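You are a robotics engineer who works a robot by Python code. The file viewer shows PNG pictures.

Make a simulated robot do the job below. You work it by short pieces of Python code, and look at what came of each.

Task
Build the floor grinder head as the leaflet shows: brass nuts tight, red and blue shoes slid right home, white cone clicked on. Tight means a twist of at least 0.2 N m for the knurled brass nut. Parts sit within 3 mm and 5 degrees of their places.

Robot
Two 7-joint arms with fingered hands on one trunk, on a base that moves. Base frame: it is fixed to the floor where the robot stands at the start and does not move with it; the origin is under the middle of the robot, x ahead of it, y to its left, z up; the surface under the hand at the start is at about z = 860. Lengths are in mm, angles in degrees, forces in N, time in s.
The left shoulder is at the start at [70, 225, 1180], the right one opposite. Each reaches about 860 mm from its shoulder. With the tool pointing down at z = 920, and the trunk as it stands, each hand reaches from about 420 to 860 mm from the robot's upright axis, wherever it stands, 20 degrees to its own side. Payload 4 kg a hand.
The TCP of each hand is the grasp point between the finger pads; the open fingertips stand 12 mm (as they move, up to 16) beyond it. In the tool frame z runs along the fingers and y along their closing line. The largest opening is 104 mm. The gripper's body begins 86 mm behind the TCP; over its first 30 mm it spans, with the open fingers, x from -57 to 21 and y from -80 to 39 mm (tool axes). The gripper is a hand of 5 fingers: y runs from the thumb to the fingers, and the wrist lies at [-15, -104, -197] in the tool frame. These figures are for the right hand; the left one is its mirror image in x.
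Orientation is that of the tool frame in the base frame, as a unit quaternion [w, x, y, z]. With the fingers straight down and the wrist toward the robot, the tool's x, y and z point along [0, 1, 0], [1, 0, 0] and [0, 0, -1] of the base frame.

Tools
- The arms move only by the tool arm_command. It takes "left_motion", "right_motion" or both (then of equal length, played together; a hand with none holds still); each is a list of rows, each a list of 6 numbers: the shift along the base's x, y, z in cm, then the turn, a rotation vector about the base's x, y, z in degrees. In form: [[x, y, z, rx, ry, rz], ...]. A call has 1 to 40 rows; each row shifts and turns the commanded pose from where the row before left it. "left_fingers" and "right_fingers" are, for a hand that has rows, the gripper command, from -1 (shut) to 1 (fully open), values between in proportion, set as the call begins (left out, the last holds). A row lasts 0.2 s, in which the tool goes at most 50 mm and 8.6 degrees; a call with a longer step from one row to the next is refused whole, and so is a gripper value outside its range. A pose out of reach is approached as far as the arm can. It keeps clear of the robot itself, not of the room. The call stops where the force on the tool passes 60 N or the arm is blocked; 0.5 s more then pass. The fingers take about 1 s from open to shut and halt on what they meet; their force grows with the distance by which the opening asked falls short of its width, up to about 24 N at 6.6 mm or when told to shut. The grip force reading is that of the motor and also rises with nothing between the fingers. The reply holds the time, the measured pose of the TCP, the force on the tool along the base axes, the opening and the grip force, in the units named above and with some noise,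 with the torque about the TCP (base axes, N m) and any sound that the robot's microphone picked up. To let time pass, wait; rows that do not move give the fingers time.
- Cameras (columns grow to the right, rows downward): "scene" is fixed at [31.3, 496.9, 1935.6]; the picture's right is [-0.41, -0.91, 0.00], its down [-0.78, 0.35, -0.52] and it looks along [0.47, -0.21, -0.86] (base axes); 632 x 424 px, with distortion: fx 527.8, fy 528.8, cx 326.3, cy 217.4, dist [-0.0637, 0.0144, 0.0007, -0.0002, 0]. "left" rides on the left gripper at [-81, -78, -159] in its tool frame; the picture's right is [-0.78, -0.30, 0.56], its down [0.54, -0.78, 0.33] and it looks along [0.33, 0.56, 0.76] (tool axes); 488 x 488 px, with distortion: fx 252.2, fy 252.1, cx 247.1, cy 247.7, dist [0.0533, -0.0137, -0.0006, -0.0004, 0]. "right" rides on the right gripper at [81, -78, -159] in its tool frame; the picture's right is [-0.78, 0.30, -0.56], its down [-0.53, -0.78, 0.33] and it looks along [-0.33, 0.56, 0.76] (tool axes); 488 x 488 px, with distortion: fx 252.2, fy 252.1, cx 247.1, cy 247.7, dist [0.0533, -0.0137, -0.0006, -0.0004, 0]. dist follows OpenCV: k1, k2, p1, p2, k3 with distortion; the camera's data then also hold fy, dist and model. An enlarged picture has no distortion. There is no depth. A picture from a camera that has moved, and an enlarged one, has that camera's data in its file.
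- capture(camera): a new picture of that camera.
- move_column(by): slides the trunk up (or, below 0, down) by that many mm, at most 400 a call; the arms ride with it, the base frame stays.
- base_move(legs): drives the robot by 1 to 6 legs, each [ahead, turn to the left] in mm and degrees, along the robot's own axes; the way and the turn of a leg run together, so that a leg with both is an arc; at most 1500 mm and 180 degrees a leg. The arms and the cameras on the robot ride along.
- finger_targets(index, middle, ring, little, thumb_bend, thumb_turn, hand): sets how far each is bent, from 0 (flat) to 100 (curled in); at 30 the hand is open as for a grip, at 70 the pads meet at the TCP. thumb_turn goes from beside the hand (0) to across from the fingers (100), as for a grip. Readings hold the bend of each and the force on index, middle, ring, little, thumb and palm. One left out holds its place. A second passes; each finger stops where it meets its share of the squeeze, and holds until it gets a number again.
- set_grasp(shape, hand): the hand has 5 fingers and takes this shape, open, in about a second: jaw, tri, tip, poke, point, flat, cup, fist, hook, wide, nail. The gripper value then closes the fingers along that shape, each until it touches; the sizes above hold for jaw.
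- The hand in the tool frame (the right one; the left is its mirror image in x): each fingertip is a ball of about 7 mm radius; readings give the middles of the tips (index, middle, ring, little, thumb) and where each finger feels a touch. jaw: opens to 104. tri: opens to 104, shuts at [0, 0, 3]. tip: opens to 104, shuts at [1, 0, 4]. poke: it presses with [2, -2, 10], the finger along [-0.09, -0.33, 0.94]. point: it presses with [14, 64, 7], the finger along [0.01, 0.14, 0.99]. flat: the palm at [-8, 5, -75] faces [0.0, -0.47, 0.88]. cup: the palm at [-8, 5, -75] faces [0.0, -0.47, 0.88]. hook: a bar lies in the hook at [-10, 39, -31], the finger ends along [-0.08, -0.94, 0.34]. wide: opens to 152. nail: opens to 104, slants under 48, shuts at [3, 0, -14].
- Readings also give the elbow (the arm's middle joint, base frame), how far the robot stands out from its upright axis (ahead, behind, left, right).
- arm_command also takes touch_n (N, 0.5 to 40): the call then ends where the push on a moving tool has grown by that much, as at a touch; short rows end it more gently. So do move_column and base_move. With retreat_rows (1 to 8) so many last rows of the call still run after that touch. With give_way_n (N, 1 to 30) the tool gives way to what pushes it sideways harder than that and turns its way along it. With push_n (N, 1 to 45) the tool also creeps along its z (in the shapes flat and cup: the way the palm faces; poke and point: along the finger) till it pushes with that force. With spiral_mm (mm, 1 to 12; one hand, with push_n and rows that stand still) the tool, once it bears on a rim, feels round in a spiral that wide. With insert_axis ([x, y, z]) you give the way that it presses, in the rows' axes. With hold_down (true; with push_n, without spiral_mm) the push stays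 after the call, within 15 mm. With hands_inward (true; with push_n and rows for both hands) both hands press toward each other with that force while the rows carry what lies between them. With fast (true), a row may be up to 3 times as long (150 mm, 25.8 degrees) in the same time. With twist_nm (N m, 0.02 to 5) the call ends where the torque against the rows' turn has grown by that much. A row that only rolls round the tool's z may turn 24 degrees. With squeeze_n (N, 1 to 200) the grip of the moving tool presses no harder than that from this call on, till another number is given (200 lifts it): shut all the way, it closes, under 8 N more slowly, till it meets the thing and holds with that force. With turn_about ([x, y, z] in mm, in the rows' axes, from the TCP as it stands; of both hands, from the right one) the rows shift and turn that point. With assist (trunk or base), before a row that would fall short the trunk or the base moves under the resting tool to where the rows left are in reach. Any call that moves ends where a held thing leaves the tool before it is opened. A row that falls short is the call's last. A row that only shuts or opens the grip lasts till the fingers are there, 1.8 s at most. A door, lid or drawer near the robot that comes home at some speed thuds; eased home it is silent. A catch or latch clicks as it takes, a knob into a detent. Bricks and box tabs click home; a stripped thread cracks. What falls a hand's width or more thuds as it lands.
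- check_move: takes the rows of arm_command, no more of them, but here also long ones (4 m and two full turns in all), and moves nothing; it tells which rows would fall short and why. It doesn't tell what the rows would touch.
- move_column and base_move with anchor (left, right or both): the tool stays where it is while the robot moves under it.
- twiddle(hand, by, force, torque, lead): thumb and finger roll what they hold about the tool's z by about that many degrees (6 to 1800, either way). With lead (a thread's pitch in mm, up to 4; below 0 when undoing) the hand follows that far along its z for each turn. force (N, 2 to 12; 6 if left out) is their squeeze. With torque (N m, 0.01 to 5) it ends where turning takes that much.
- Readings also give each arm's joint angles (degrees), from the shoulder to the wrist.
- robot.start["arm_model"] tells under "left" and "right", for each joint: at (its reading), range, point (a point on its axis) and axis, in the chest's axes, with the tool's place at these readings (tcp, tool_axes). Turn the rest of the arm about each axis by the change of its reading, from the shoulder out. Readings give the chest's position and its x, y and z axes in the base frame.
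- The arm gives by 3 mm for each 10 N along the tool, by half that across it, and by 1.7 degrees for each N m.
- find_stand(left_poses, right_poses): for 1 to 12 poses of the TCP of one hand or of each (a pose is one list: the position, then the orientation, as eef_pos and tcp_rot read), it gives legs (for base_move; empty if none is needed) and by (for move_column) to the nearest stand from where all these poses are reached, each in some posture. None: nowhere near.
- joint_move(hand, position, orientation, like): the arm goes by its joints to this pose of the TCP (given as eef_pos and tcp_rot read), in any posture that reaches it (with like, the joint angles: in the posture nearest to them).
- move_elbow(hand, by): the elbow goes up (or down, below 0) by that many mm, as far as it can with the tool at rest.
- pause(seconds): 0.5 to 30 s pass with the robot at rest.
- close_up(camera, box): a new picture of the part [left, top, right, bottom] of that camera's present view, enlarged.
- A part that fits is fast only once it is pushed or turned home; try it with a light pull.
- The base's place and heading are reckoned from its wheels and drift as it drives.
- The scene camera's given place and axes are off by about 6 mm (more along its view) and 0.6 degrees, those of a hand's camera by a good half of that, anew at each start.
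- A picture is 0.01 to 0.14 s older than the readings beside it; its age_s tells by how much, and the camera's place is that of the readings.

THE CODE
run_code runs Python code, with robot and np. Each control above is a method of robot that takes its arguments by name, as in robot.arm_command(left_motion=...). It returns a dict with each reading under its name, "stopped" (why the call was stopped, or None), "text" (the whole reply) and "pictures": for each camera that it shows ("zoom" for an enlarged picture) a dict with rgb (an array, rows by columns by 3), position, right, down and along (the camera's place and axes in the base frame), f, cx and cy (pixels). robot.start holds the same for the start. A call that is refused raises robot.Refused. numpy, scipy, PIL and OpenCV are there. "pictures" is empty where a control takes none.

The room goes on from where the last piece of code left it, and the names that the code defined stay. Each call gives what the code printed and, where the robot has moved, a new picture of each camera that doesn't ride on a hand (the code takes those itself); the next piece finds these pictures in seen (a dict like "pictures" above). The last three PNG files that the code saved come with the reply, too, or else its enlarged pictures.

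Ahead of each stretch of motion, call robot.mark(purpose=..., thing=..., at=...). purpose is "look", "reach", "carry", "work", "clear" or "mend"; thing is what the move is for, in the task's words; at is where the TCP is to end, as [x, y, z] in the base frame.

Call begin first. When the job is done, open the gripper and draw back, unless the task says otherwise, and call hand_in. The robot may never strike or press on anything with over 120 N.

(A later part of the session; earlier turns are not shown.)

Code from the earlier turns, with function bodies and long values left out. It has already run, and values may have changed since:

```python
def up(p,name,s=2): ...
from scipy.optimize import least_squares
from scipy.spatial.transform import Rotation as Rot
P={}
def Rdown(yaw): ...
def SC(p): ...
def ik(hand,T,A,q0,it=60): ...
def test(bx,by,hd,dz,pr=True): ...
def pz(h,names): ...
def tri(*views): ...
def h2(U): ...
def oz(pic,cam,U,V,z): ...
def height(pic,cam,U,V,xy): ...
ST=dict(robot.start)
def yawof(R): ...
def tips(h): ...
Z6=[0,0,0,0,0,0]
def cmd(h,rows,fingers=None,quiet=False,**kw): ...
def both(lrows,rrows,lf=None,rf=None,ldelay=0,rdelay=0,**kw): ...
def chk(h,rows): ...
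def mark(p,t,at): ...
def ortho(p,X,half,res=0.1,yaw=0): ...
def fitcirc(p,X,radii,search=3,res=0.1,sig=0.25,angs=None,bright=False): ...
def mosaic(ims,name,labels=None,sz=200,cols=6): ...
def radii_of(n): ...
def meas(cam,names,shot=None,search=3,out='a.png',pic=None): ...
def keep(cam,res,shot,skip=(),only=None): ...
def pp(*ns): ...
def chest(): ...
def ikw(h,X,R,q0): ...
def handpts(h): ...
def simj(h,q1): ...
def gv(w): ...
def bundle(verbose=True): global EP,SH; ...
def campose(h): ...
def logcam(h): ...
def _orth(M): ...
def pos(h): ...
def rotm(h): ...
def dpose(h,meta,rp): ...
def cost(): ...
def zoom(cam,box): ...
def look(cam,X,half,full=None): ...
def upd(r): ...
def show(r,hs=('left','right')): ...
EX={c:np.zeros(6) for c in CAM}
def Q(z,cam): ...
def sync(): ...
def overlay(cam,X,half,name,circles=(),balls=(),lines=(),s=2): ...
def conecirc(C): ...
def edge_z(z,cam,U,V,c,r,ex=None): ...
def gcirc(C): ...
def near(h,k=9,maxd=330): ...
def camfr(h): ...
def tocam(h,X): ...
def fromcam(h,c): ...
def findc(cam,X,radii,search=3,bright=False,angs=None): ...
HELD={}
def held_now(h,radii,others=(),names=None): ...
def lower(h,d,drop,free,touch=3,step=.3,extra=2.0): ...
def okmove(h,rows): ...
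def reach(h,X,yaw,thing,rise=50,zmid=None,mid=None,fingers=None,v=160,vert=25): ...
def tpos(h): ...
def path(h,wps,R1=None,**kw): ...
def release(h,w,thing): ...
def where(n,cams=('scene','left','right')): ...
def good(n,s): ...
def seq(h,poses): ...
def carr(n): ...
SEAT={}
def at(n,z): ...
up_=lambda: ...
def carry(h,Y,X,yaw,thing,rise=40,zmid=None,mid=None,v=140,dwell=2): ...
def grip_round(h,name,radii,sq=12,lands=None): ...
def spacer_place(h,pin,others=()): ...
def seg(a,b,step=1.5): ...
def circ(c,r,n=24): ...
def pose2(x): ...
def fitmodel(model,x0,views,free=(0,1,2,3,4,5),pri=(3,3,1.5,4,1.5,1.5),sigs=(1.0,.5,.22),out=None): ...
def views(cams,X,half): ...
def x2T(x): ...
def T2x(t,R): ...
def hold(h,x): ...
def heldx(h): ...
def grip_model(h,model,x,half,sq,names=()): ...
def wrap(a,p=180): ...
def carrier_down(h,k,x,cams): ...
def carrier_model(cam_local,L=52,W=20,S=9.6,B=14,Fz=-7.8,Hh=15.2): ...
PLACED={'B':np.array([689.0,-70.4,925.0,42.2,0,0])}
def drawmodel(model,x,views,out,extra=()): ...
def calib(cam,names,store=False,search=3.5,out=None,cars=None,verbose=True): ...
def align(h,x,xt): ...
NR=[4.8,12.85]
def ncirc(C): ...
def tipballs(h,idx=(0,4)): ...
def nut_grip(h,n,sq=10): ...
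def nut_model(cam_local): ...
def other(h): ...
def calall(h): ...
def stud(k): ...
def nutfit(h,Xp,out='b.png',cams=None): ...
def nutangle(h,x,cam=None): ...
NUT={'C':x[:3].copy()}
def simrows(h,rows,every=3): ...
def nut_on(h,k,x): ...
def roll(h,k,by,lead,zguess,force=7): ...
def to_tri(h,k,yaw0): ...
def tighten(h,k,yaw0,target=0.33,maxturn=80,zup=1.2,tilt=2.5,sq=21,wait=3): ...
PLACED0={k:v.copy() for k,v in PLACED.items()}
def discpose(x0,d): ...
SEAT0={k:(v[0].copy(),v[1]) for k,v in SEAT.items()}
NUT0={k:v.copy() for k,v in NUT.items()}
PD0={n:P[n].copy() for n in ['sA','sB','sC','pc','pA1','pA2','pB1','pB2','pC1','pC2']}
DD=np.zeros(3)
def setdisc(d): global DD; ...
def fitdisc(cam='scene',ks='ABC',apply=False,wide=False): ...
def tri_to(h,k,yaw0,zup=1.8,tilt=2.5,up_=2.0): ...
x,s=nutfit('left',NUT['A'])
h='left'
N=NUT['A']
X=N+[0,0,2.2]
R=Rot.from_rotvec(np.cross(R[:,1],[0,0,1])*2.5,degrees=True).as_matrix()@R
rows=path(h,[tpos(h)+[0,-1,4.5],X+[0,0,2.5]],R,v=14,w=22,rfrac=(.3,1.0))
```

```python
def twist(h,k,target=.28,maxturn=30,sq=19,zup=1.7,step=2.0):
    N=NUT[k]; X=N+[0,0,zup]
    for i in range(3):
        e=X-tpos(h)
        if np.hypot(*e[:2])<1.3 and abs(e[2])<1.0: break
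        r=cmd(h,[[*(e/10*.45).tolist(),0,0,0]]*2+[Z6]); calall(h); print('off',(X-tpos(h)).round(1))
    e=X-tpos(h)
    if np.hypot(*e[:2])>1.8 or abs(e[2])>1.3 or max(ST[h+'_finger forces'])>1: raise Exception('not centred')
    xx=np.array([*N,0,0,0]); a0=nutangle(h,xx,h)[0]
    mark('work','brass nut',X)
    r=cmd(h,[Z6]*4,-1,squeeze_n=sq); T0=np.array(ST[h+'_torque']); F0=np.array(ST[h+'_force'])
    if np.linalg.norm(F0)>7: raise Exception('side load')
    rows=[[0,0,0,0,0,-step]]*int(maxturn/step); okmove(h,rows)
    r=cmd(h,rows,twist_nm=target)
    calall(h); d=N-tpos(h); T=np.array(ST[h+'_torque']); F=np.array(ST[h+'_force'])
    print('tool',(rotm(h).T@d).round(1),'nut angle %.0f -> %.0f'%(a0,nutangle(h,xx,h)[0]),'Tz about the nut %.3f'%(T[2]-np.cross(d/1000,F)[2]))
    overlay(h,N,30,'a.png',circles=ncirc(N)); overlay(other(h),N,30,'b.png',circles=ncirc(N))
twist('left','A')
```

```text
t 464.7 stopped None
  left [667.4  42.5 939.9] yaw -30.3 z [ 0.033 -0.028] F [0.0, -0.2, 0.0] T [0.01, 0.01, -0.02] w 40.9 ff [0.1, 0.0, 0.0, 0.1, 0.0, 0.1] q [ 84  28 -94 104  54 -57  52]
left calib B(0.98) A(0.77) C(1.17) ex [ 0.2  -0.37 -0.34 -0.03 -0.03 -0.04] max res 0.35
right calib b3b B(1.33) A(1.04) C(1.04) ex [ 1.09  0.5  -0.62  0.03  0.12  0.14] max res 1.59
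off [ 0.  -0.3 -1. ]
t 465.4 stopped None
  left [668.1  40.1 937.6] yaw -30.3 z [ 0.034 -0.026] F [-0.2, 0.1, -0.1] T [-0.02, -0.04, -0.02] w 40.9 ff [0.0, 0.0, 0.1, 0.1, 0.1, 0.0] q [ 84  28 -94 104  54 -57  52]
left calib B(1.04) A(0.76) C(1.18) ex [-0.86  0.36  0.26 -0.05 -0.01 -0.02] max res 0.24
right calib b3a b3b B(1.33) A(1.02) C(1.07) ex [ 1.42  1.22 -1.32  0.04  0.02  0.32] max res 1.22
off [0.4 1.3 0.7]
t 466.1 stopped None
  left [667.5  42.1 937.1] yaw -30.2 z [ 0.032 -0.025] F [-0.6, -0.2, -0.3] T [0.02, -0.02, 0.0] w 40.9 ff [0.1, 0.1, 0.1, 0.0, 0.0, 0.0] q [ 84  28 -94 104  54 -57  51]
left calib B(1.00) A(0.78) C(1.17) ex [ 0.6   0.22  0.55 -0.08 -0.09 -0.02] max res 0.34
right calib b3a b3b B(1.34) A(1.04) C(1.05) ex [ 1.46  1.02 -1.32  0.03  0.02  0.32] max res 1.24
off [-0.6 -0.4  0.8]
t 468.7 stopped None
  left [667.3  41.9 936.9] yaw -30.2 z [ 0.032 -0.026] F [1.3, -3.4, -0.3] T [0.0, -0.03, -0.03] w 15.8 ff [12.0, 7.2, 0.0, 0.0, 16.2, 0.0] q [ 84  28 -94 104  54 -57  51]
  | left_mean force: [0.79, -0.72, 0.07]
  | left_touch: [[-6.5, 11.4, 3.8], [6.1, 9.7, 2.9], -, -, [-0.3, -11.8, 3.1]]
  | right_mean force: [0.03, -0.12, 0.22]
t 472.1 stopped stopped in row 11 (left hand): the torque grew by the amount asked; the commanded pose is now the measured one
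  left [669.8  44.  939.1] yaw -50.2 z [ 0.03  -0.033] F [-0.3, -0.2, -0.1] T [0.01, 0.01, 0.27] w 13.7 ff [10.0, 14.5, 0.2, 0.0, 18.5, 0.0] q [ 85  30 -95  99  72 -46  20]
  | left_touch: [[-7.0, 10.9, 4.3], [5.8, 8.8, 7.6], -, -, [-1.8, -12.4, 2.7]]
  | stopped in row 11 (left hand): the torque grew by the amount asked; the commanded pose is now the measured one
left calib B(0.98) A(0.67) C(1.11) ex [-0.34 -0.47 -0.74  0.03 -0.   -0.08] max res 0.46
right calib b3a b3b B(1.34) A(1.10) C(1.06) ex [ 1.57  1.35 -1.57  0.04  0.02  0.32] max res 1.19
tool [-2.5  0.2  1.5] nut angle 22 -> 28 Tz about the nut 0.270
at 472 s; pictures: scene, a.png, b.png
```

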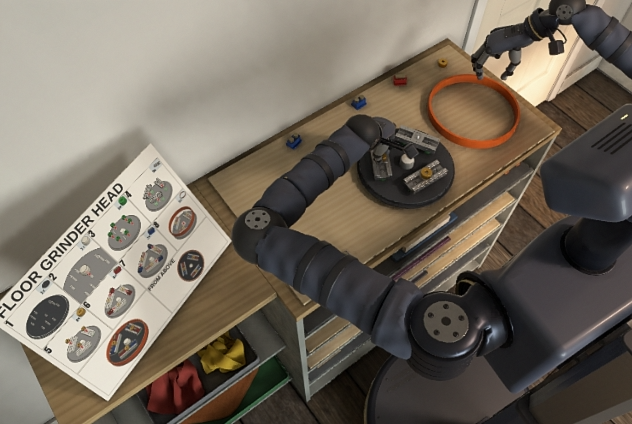

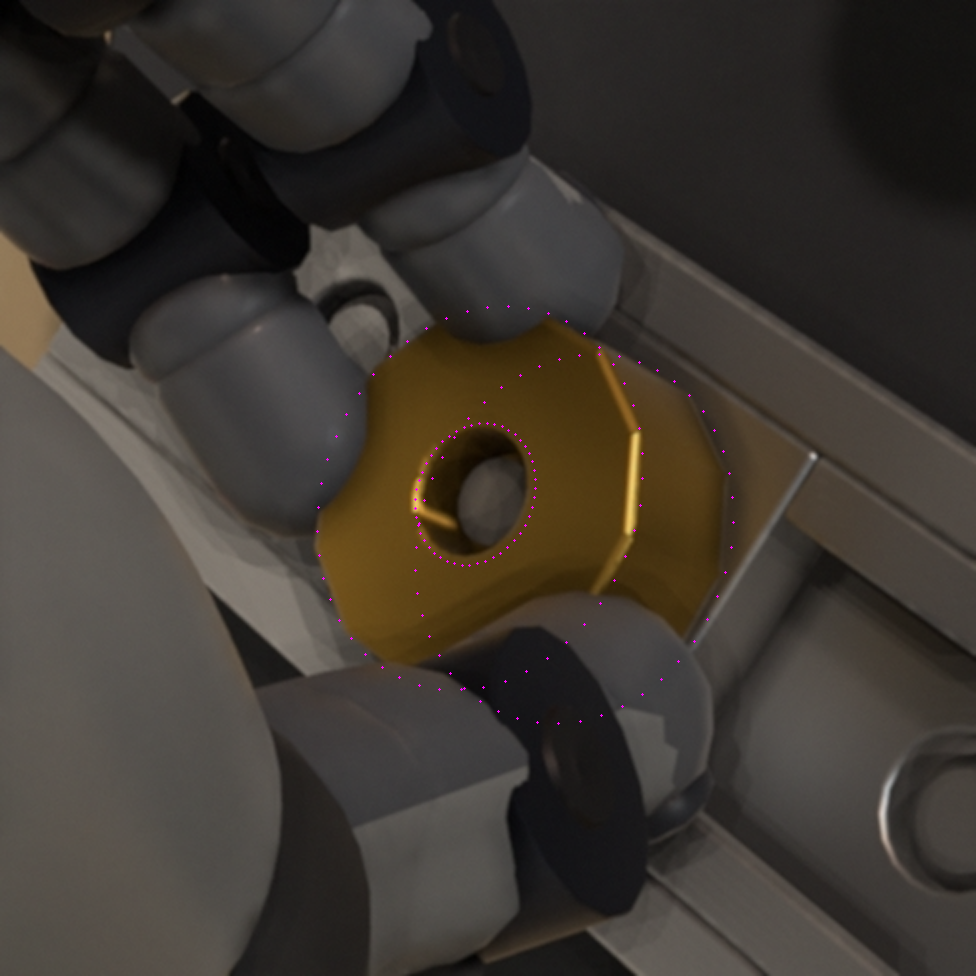

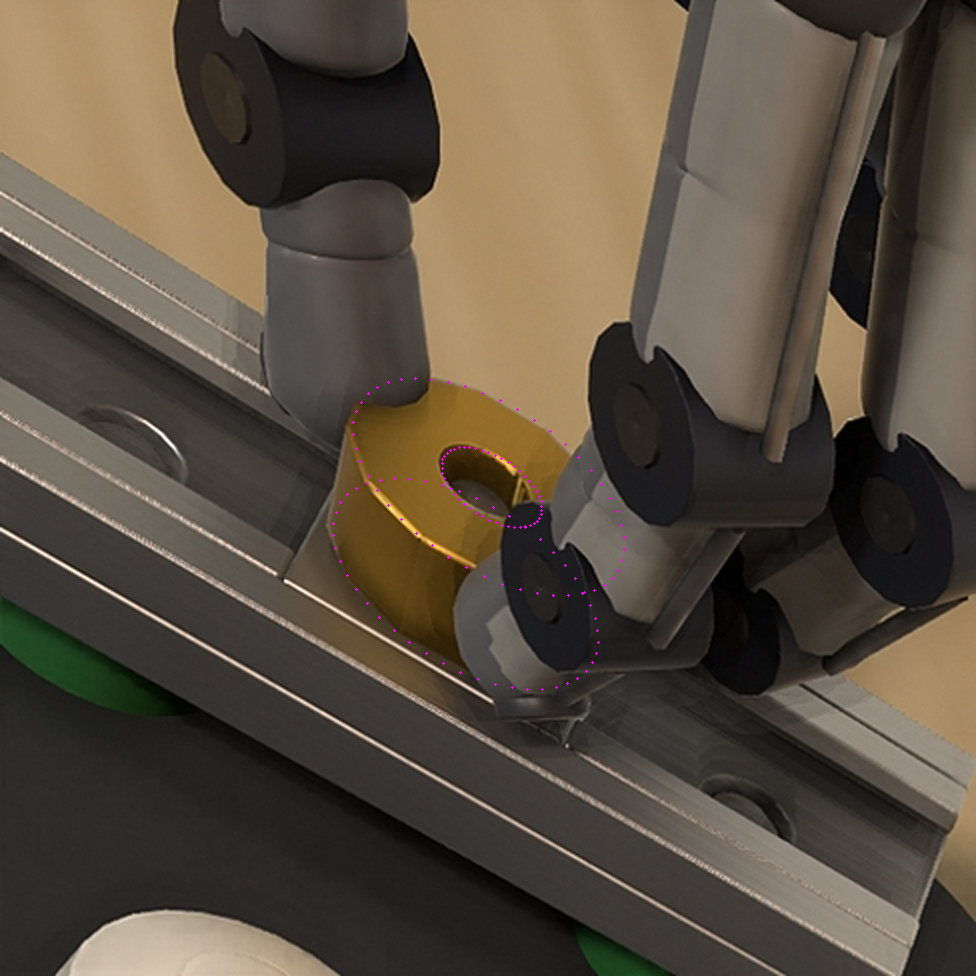

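```python
z=robot.close_up(camera='scene',box=[85,265,175,345])['pictures']['zoom']; up(z,'a.png')
z=robot.close_up(camera='scene',box=[120,215,210,295])['pictures']['zoom']; up(z,'b.png')
z=robot.close_up(camera='scene',box=[85,305,175,385])['pictures']['zoom']; up(z,'c.png')
```

```text
at 472 s; pictures: a.png, b.png, c.png
```

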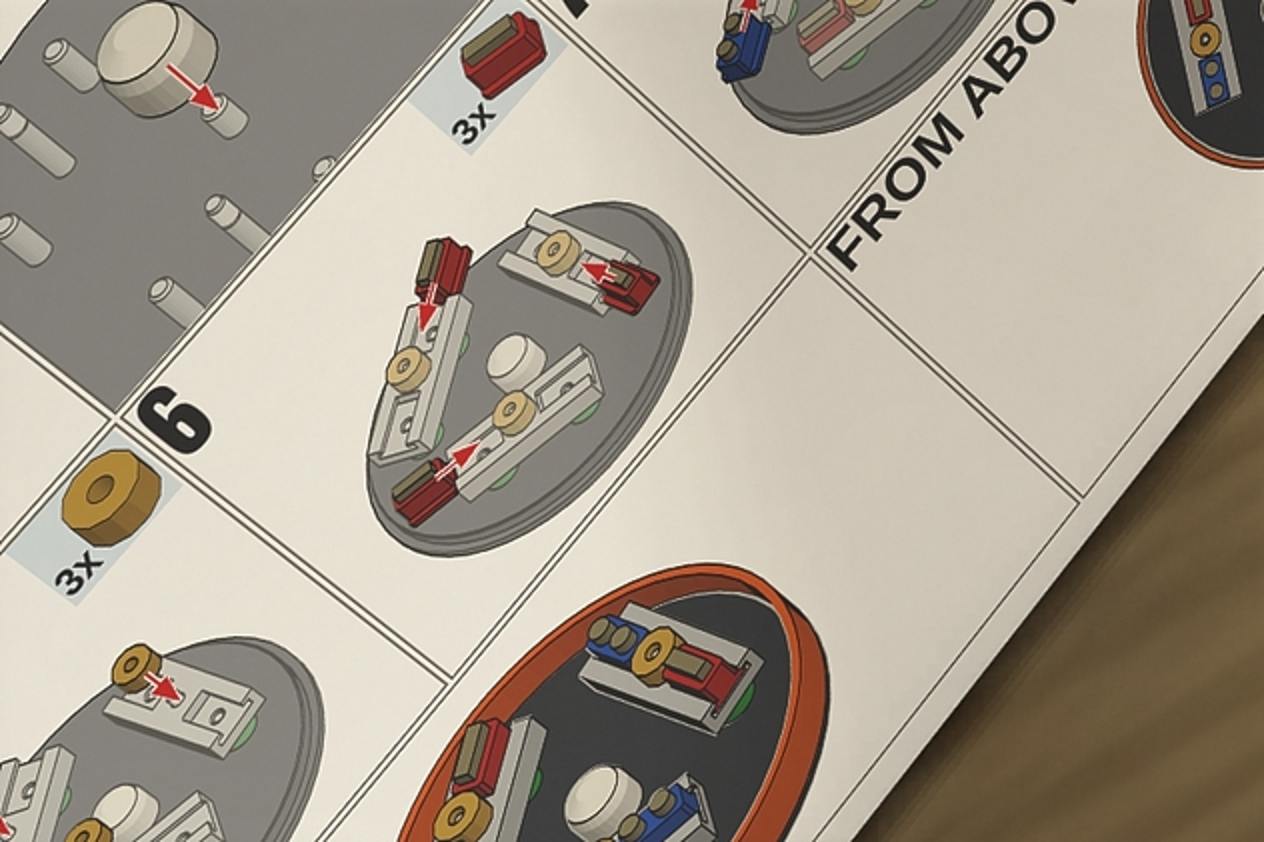

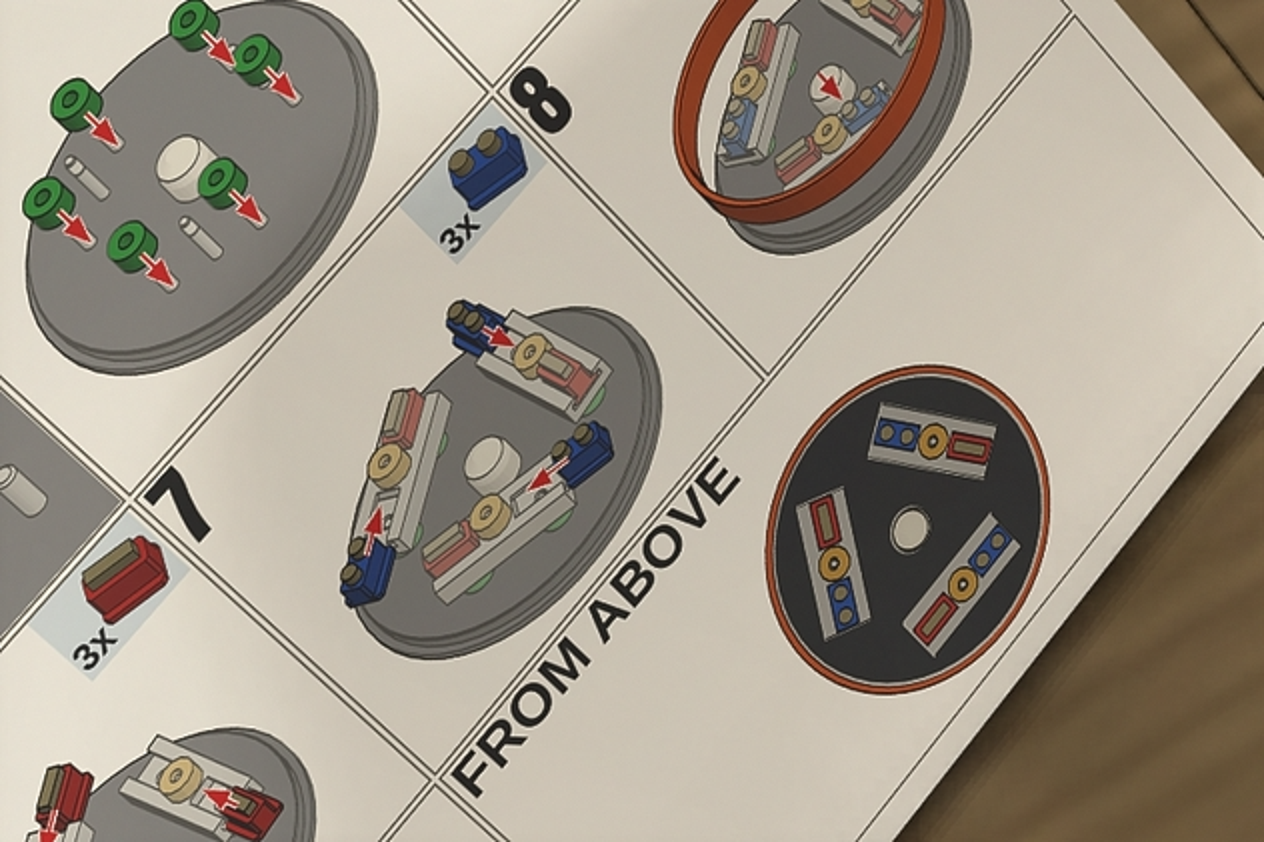

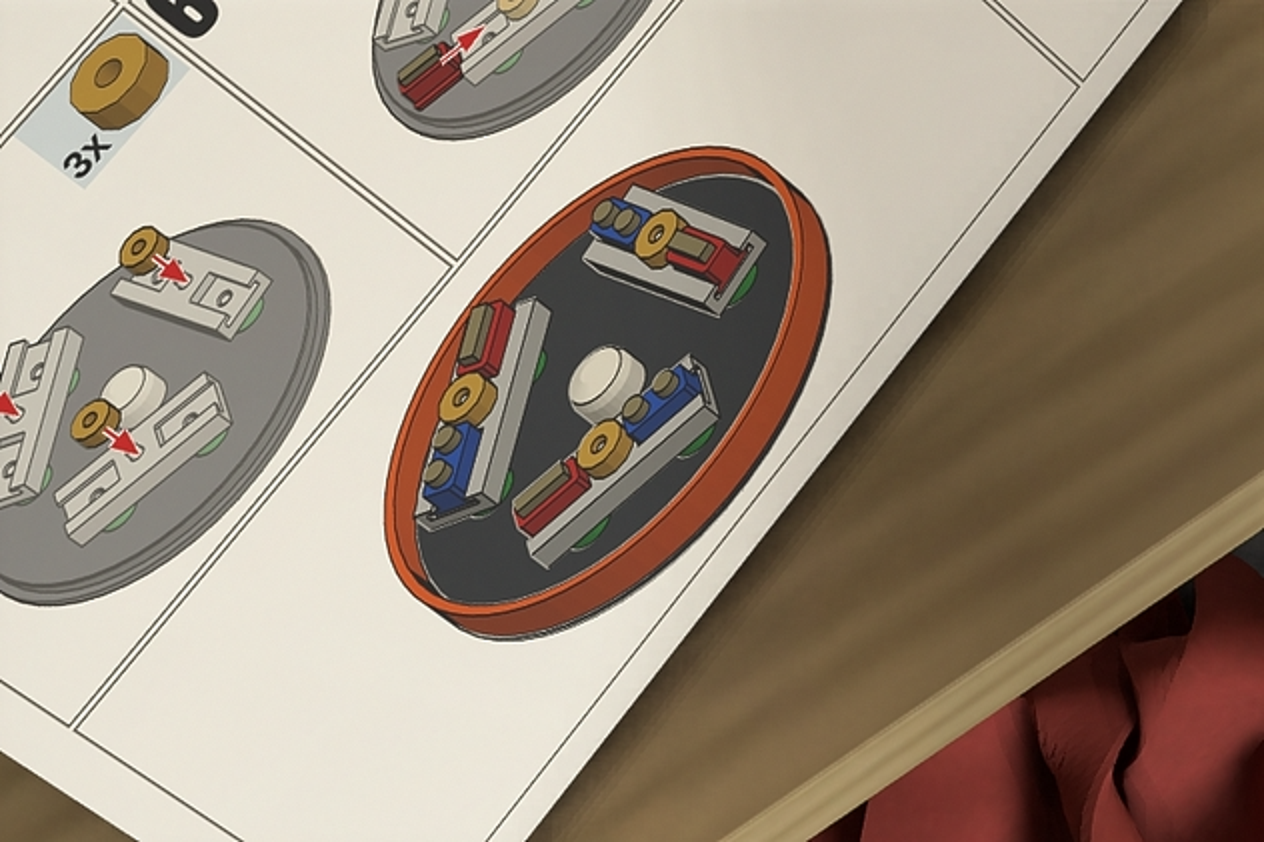

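```python
print(seq('right',[((929.6,-302,930),-5),((929.6,-302,882.2),-5),((686,-72,960),40),((686,-72,938),40)]))
where('n3',('scene',))
mark('clear','brass nut',pos('left'))
r=cmd('left',[Z6],gv(40))
X=P['n3']*[1,1,0]+[0,0,915]
mark('reach','brass nut',X)
upd(robot.set_grasp(shape='tip',hand='right'))
pl=pos('left'); 
lrows=path('left',[pl+[0,0,45],[645,90,1020],[615,155,1035]],Rdown(-50),v=130); okmove('left',lrows)
rrows=path('right',[[850,-295,1005],X+[-3,0,35],X],Rdown(-5),v=150,rfrac=(0,.8)); okmove('right',rrows)
r=both(lrows,rrows+[Z6],rf=gv(40))
calib('right',near('right')); 
Y,s,v,z=findc('right',P['n3'],NR,6); print(Y,s)
overlay('right',P['n3'],60,'a.png',circles=ncirc(Y),balls=tipballs('right'))
```

```text
every row is in reach
n3 seen by scene [-2.3 -3. ]
t 473.6 stopped None
  left [667.1  43.8 938.6] yaw -50.6 z [ 0.027 -0.032] F [0.8, -0.3, 0.5] T [0.0, 0.0, 0.04] w 40.0 ff [0.2, 0.0, 0.0, 0.0, 0.3, 0.0] q [ 85  30 -94  99  73 -46  19]
  | left_mean force: [0.75, 0.13, -0.47]
  | right_mean force: [0.28, -0.02, -0.05]
t 477.7 stopped None
  left [ 615.5  152.8 1034.7] yaw -50.1 z [ 0.003 -0.003] F [0.8, 0.4, 0.0] T [0.02, 0.01, 0.02] w 40.0 ff [0.1, 0.0, 0.0, 0.1, 0.0, 0.0] q [ 95  50 -88 113  89 -58  10]
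  right [ 928.1 -300.9  914. ] yaw -5.2 z [ 0.002 -0.003] F [0.1, -1.0, 1.9] T [-0.01, 0.0, -0.01] w 38.6 ff [0.0, 0.0, 0.0, 0.0, 0.0, 0.0] q [ 76  30 -68  37  60 -54  18]
right calib  ex [0. 0. 0. 0. 0. 0.] max res 0.00
[ 925.33488036 -305.32342384  881.38719054] 0.5160951613033034
at 478 s; pictures: scene, a.png
```

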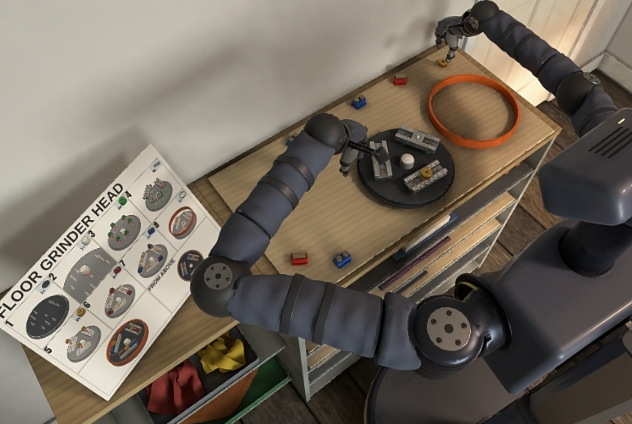

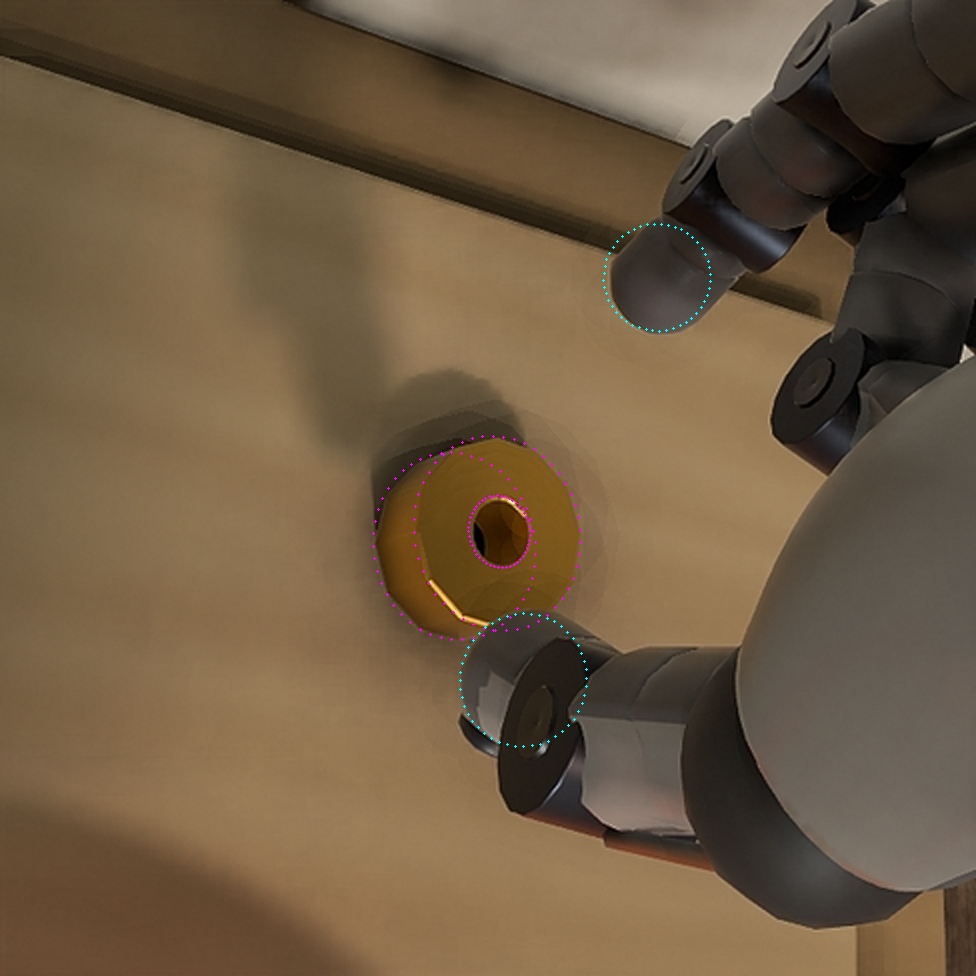

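```python
h='right'
Ys=[];ps=[]
for i in range(5):
    sync(); Y,s,v,z=findc(h,Y,NR,4); Ys.append(Y); ps.append(pos(h))
print(np.round(Ys,1),np.round(ps,1))
Y=np.mean(Ys,0); p=np.mean(ps,0); P['n3']=Y.copy()
d=Y*[1,1,0]+[0,0,882.8]-p; print(d)
mark('reach','brass nut',Y*[1,1,0]+[0,0,882.5])
rows=path(h,[p+[d[0]*.9,d[1]*.9,d[2]*.5],p+d],p0=p,v=32)
r=cmd(h,rows+[Z6])
Y,s,v,z=findc(h,P['n3'],NR,4); print(Y,s,(rotm(h).T@(Y-pos(h))).round(1))
x,s=fitmodel(nut_model,np.array([*Y,0,0,0]),views([h],Y,25),free=(0,1,2),pri=(5,5,5,1,4,4)); print(x.round(1),s,(rotm(h).T@(x[:3]-pos(h))).round(1))
overlay('right',P['n3'],45,'a.png',circles=ncirc(Y),balls=tipballs('right'))
```

```text
[[ 925.3 -305.3  881.4]
 [ 925.3 -305.3  881.4]
 [ 925.3 -305.3  881.4]
 [ 925.3 -305.3  881.4]
 [ 925.3 -305.3  881.4]] [[ 928.1 -300.9  914. ]
 [ 928.1 -300.9  914. ]
 [ 928.1 -300.9  914. ]
 [ 928.1 -300.9  914. ]
 [ 928.1 -300.9  914. ]]
[ -2.77511964  -4.40342384 -31.2       ]
t 478.9 stopped None
  right [ 927.5 -305.3  884.1] yaw -5.2 z [ 0.001 -0.002] F [0.2, 0.3, -0.1] T [0.04, -0.03, 0.05] w 38.6 ff [0.1, 0.0, 0.0, 0.0, 0.0, 0.0] q [ 74  29 -67  34  60 -50  16]
[ 925.67488036 -305.50342384  881.38719054] 0.47722985284215536 [-0.4 -1.8  2.7]
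[ 927.7 -308.2  876.9    0.     0.     0. ] 0.8288708259575894 [-2.8  0.5  7.2]
at 479 s; pictures: scene, a.png
```

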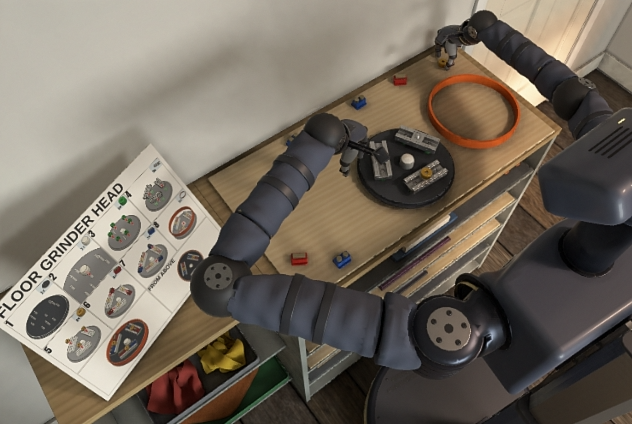

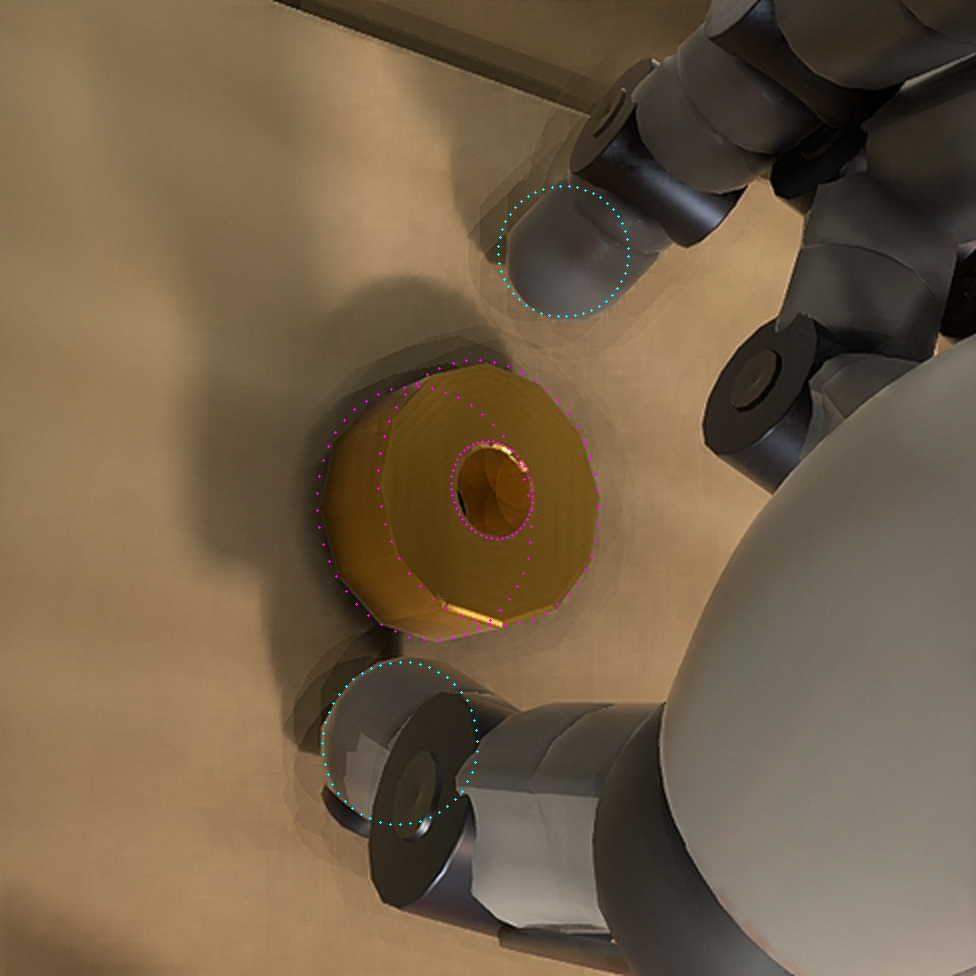

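```python
h='right'; Y=np.array([925.6,-305.4,881.4]); P['n3']=Y.copy()
d=Y*[1,1,0]+[0,0,882.2]-pos(h); print(d)
r=cmd(h,[[d[0]/20*.8,d[1]/20*.8,d[2]/20,0,0,0]]*2+[Z6],touch_n=2.5)
Y=nut_grip(h,'n3')
```

```text
[-1.9 -0.1 -1.9]
t 479.9 stopped None
  right [ 925.9 -304.4  881.2] yaw -5.1 z [ 0.001 -0.002] F [-0.1, -0.4, -0.3] T [-0.01, -0.01, 0.01] w 38.6 ff [0.0, 0.0, 0.1, 0.0, 0.0, 0.0] q [ 73  30 -67  35  60 -50  17]
right calib  ex [0. 0. 0. 0. 0. 0.] max res 0.00
nut in tool frame [ 0.3 -0.8 -0.2] score 0.48
t 481.4 stopped None
  right [ 925.8 -304.6  881.2] yaw -5.1 z [ 0.001 -0.002] F [-0.1, 0.1, 0.8] T [-0.05, 0.02, -0.02] w 18.0 ff [10.5, 0.0, 0.0, 0.1, 10.4, 0.1] q [ 73  30 -67  35  60 -50  17]
  | left_mean force: [-0.19, -0.15, -0.16]
  | right_mean force: [-0.09, 0.09, 0.05]
  | right_touch: [[0.7, 10.0, 4.0], -, -, -, [-1.1, -14.4, 2.8]]
right calib  ex [0. 0. 0. 0. 0. 0.] max res 0.00
held nut in tool frame [-0.5 -1.9 -0.2] score 0.45
at 481 s; pictures: scene, a.png
```

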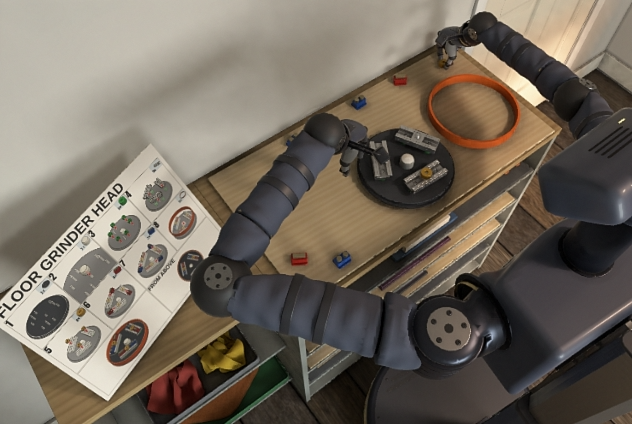

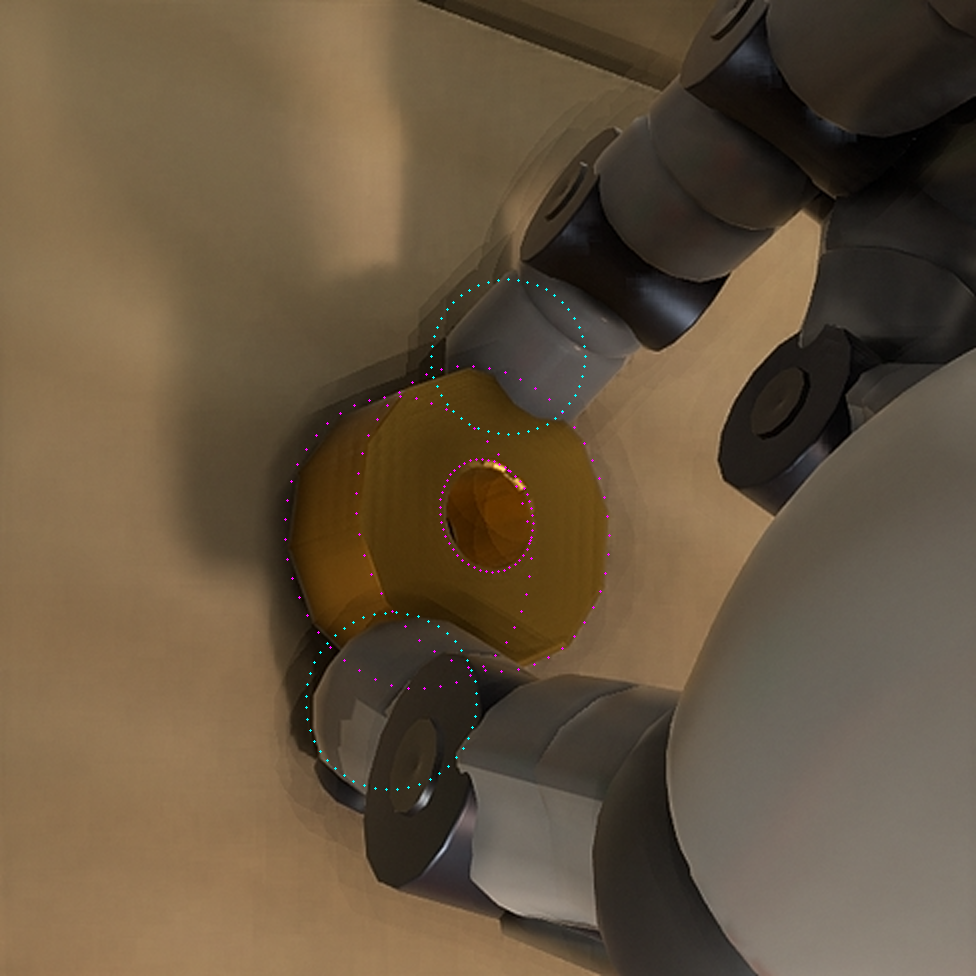

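```python
h='right'; S=stud('B'); print(S)
r=carry(h,Y,S+[0,0,11.8+7],40,'brass nut',rise=50,zmid=975)
calall(h)
x,s=nutfit(h,fromcam(h,HELD[h])); print(x.round(2),round(s,2),'off',(S-x[:3]).round(1),'tool',(rotm(h).T@(x[:3]-tpos(h))).round(1))
overlay('left',S+[0,0,8],35,'a.png',circles=[(S,3.2)]+ncirc(x[:3]))
```

```text
[686.38306417 -71.81170316 933.89704376]
t 485.0 stopped None
  right [687.6 -70.7 953.9] yaw 40.0 z [-0.003 -0.   ] F [0.8, 0.5, -1.4] T [-0.02, -0.03, -0.02] w 17.2 ff [9.9, 0.0, 0.1, 0.0, 9.9, 0.0] q [ 70  46 -71 108  63 -65  26]
  | left_mean force: [0.22, -0.11, -0.29]
  | right_mean force: [0.11, 0.1, -0.65]
  | right_touch: [[1.6, 11.1, 4.0], -, -, -, [-0.8, -14.4, 3.0]]
right calib B(1.07) A(1.25) C(1.35) ex [-1.23  0.17  0.02 -0.03  0.03 -0.02] max res 0.25
left calib B(1.04) A(1.10) C(1.05) ex [-0.47  0.13 -0.29  0.03 -0.01 -0.1 ] max res 0.32
[685.55 -72.58 953.53   0.    -1.01   0.06] 0.81 off [  0.8   0.8 -19.6] tool [-1.  -1.8  0.3]
at 485 s; pictures: scene, b.png, a.png
```

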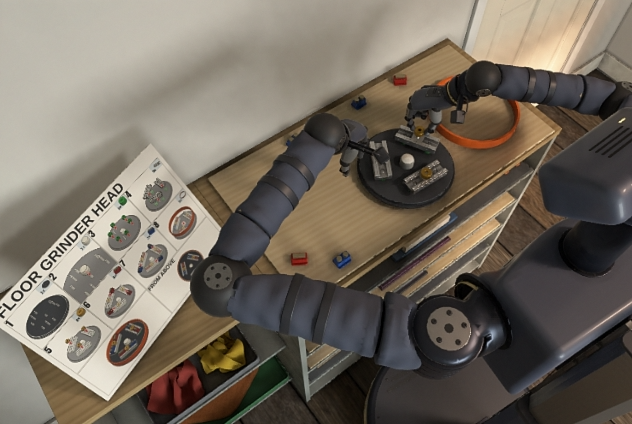

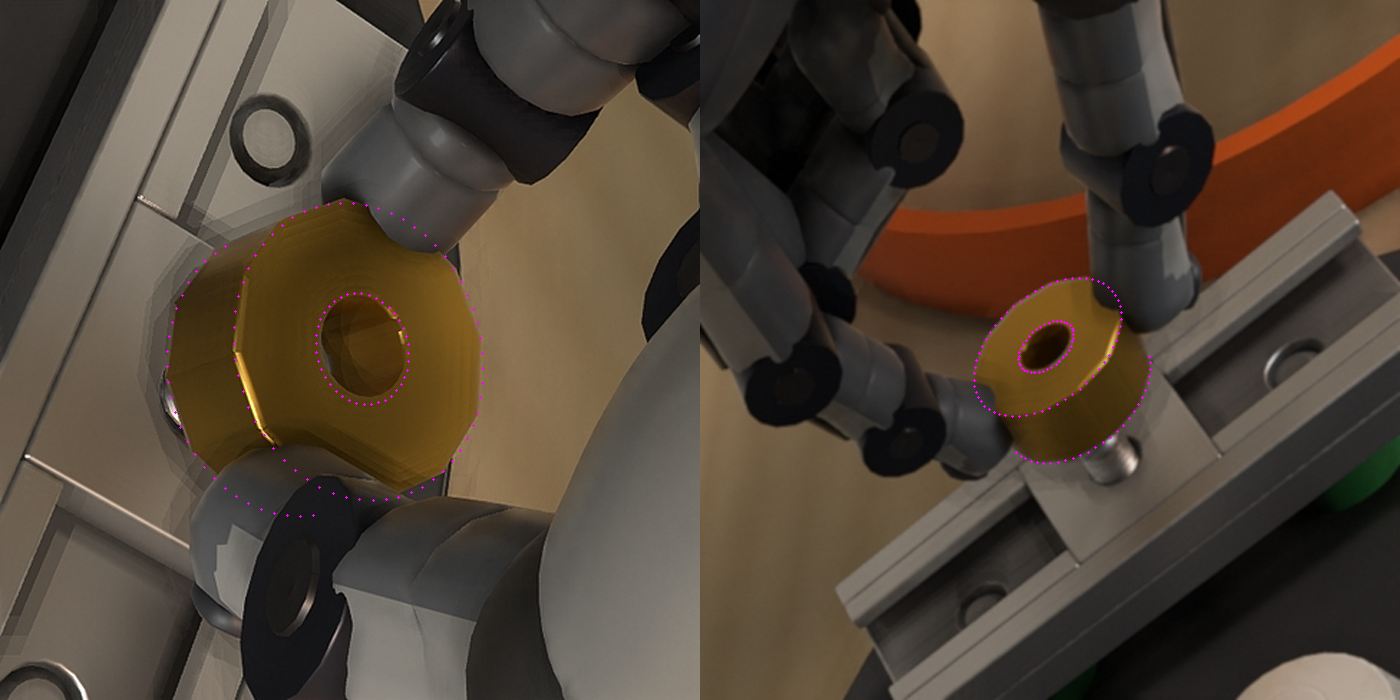

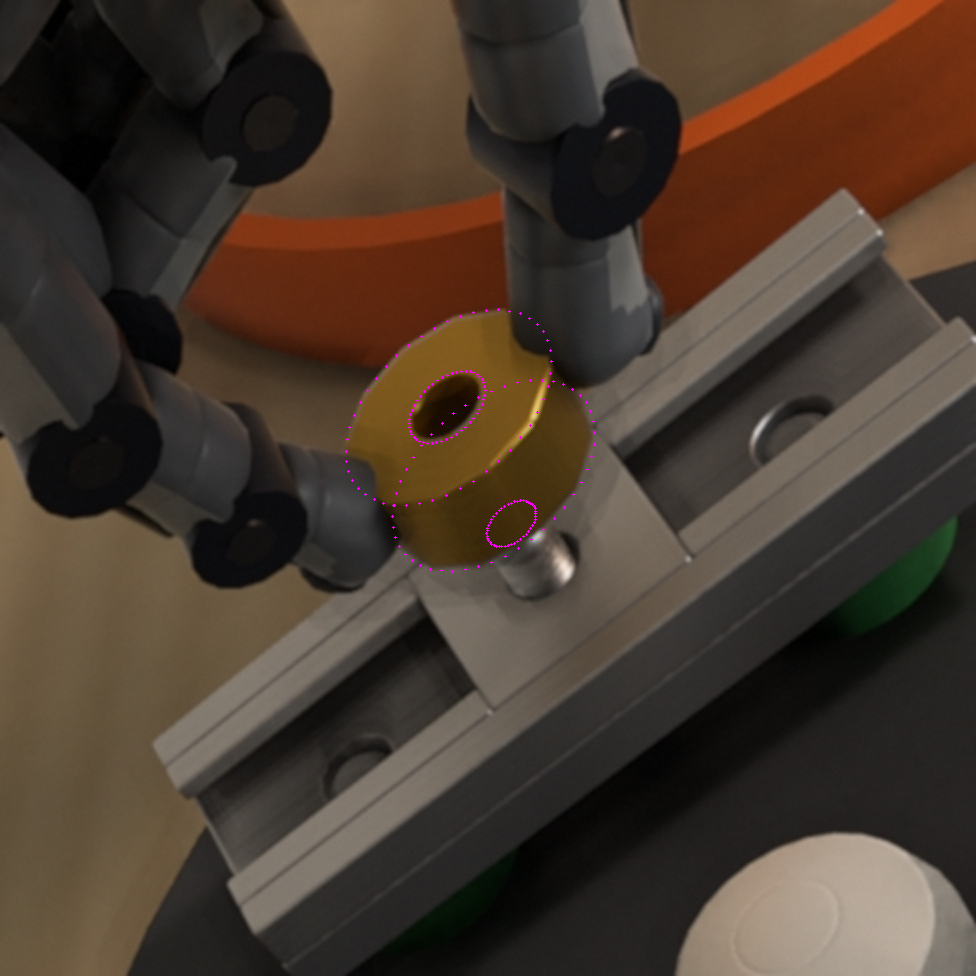

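```python
x=nut_on('right','B',x)
```

```text
t 485.7 stopped None
  right [688.6 -71.4 948.4] yaw 40.1 z [-0.004 -0.002] F [0.0, 0.7, -0.9] T [-0.02, 0.0, -0.01] w 17.2 ff [9.9, 0.0, 0.0, 0.0, 9.8, 0.1] q [ 70  46 -71 108  62 -64  26]
  | right_touch: [[1.5, 11.1, 4.3], -, -, -, [-0.3, -14.1, 3.3]]
right calib B(1.09) A(1.18) C(1.30) ex [-1.8   1.09  0.51  0.04  0.04 -0.07] max res 0.34
left calib B(0.98) A(1.11) C(1.06) ex [-0.49  0.27 -0.29  0.03 -0.02 -0.09] max res 0.30
now off [  0.99   0.53 -15.49]
t 487.7 stopped stopped in row 7 (right hand): the force on the tool changed by as much as was asked; the commanded pose now lies on the row's line, as far along as the tool got
  right [687.7 -69.8 943.3] yaw 40.0 z [-0.002  0.001] F [-1.3, 0.5, 1.3] T [0.03, 0.0, 0.01] w 17.3 ff [9.7, 0.0, 0.1, 0.1, 10.5, 0.0] q [ 69  46 -71 107  62 -64  26]
  | right_touch: [[1.7, 10.2, 4.1], -, -, -, [0.3, -13.9, 3.5]]
  | stopped in row 7 (right hand): the force on the tool changed by as much as was asked; the commanded pose now lies on the row's line, as far along as the tool got
right calib B(1.03) A(1.21) C(1.28) ex [-0.13 -0.2   0.03 -0.05  0.   -0.02] max res 0.23
left calib b1b B(0.93) A(1.11) C(0.61) ex [-3.6  -1.05  0.03  0.01 -0.09  0.45] max res 3.94
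[686.73 -72.07 942.88   0.    -1.15   1.16] 0.79 gap to carrier 6.0 tool [-0.9 -1.9  0.5]
at 488 s; pictures: scene, b.png
```

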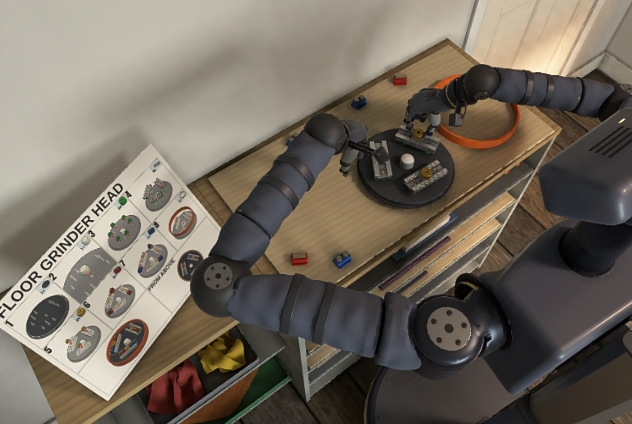

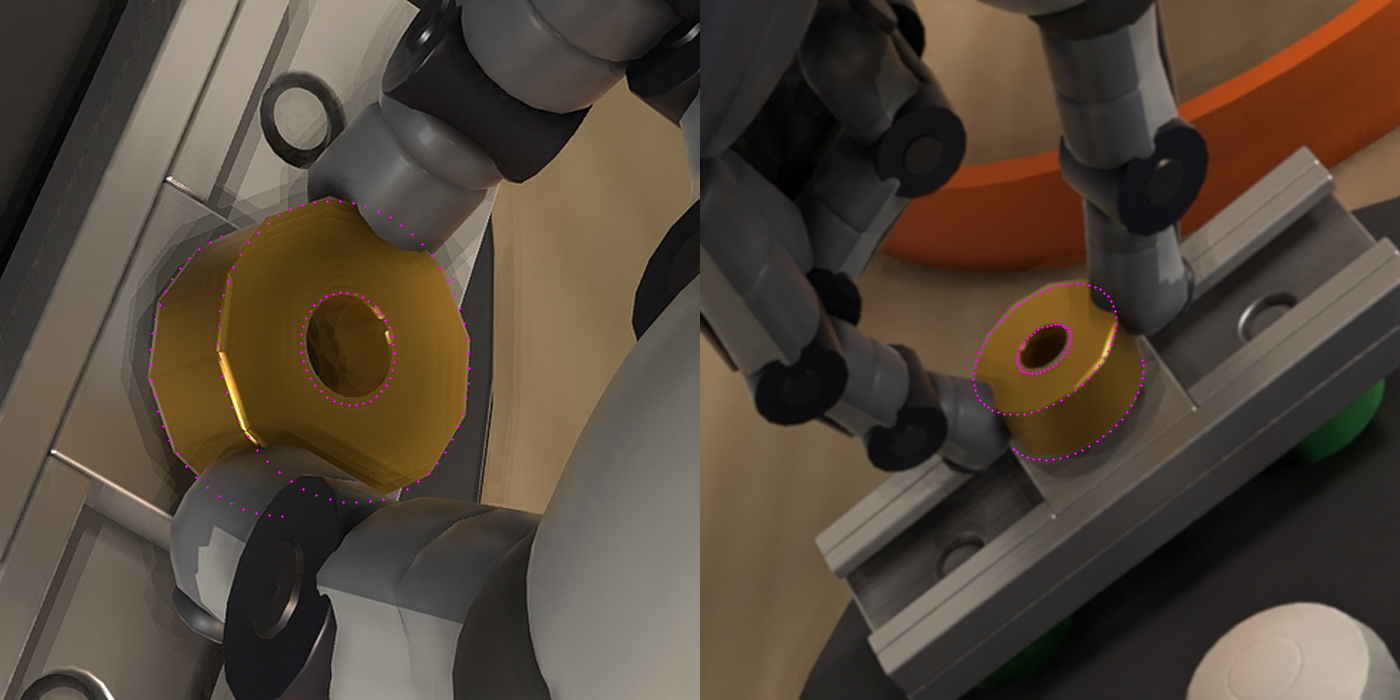

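```python
def calall(h):
    for c in (h,other(h)):
        u=calib(c,[],verbose=False)
        if len(u)<2: u=calib(c,near(c),verbose=False)
        print(' ',c,'calib',' '.join(u),EX[c].round(2))
x=roll('right','B',1000,1.5,938.8)
```

```text
t 539.2 stopped None
  right [688.7 -70.8 938.2] yaw 40.2 z [-0.004 -0.002] F [-0.1, 0.6, -0.2] T [-0.02, -0.02, -0.01] w 21.7 ff [0.1, 0.1, 0.0, 0.0, 0.1, 0.1] q [ 69  46 -71 107  62 -63  26]
  | fingers rolled: 1003.0
  | strokes: 26
  right calib B(1.04) A(1.14) C(1.26) [-0.29  0.66  0.48  0.03  0.01 -0.09]
  left calib B(0.88) A(1.11) C(1.06) [-0.43  0.2  -0.27  0.03 -0.01 -0.07]
[686.49 -71.84 938.37   0.    -0.23   0.92] 0.85 gap to carrier 1.5 tool [-0.  -2.5  0.3]
at 539 s; pictures: scene, b.png
```

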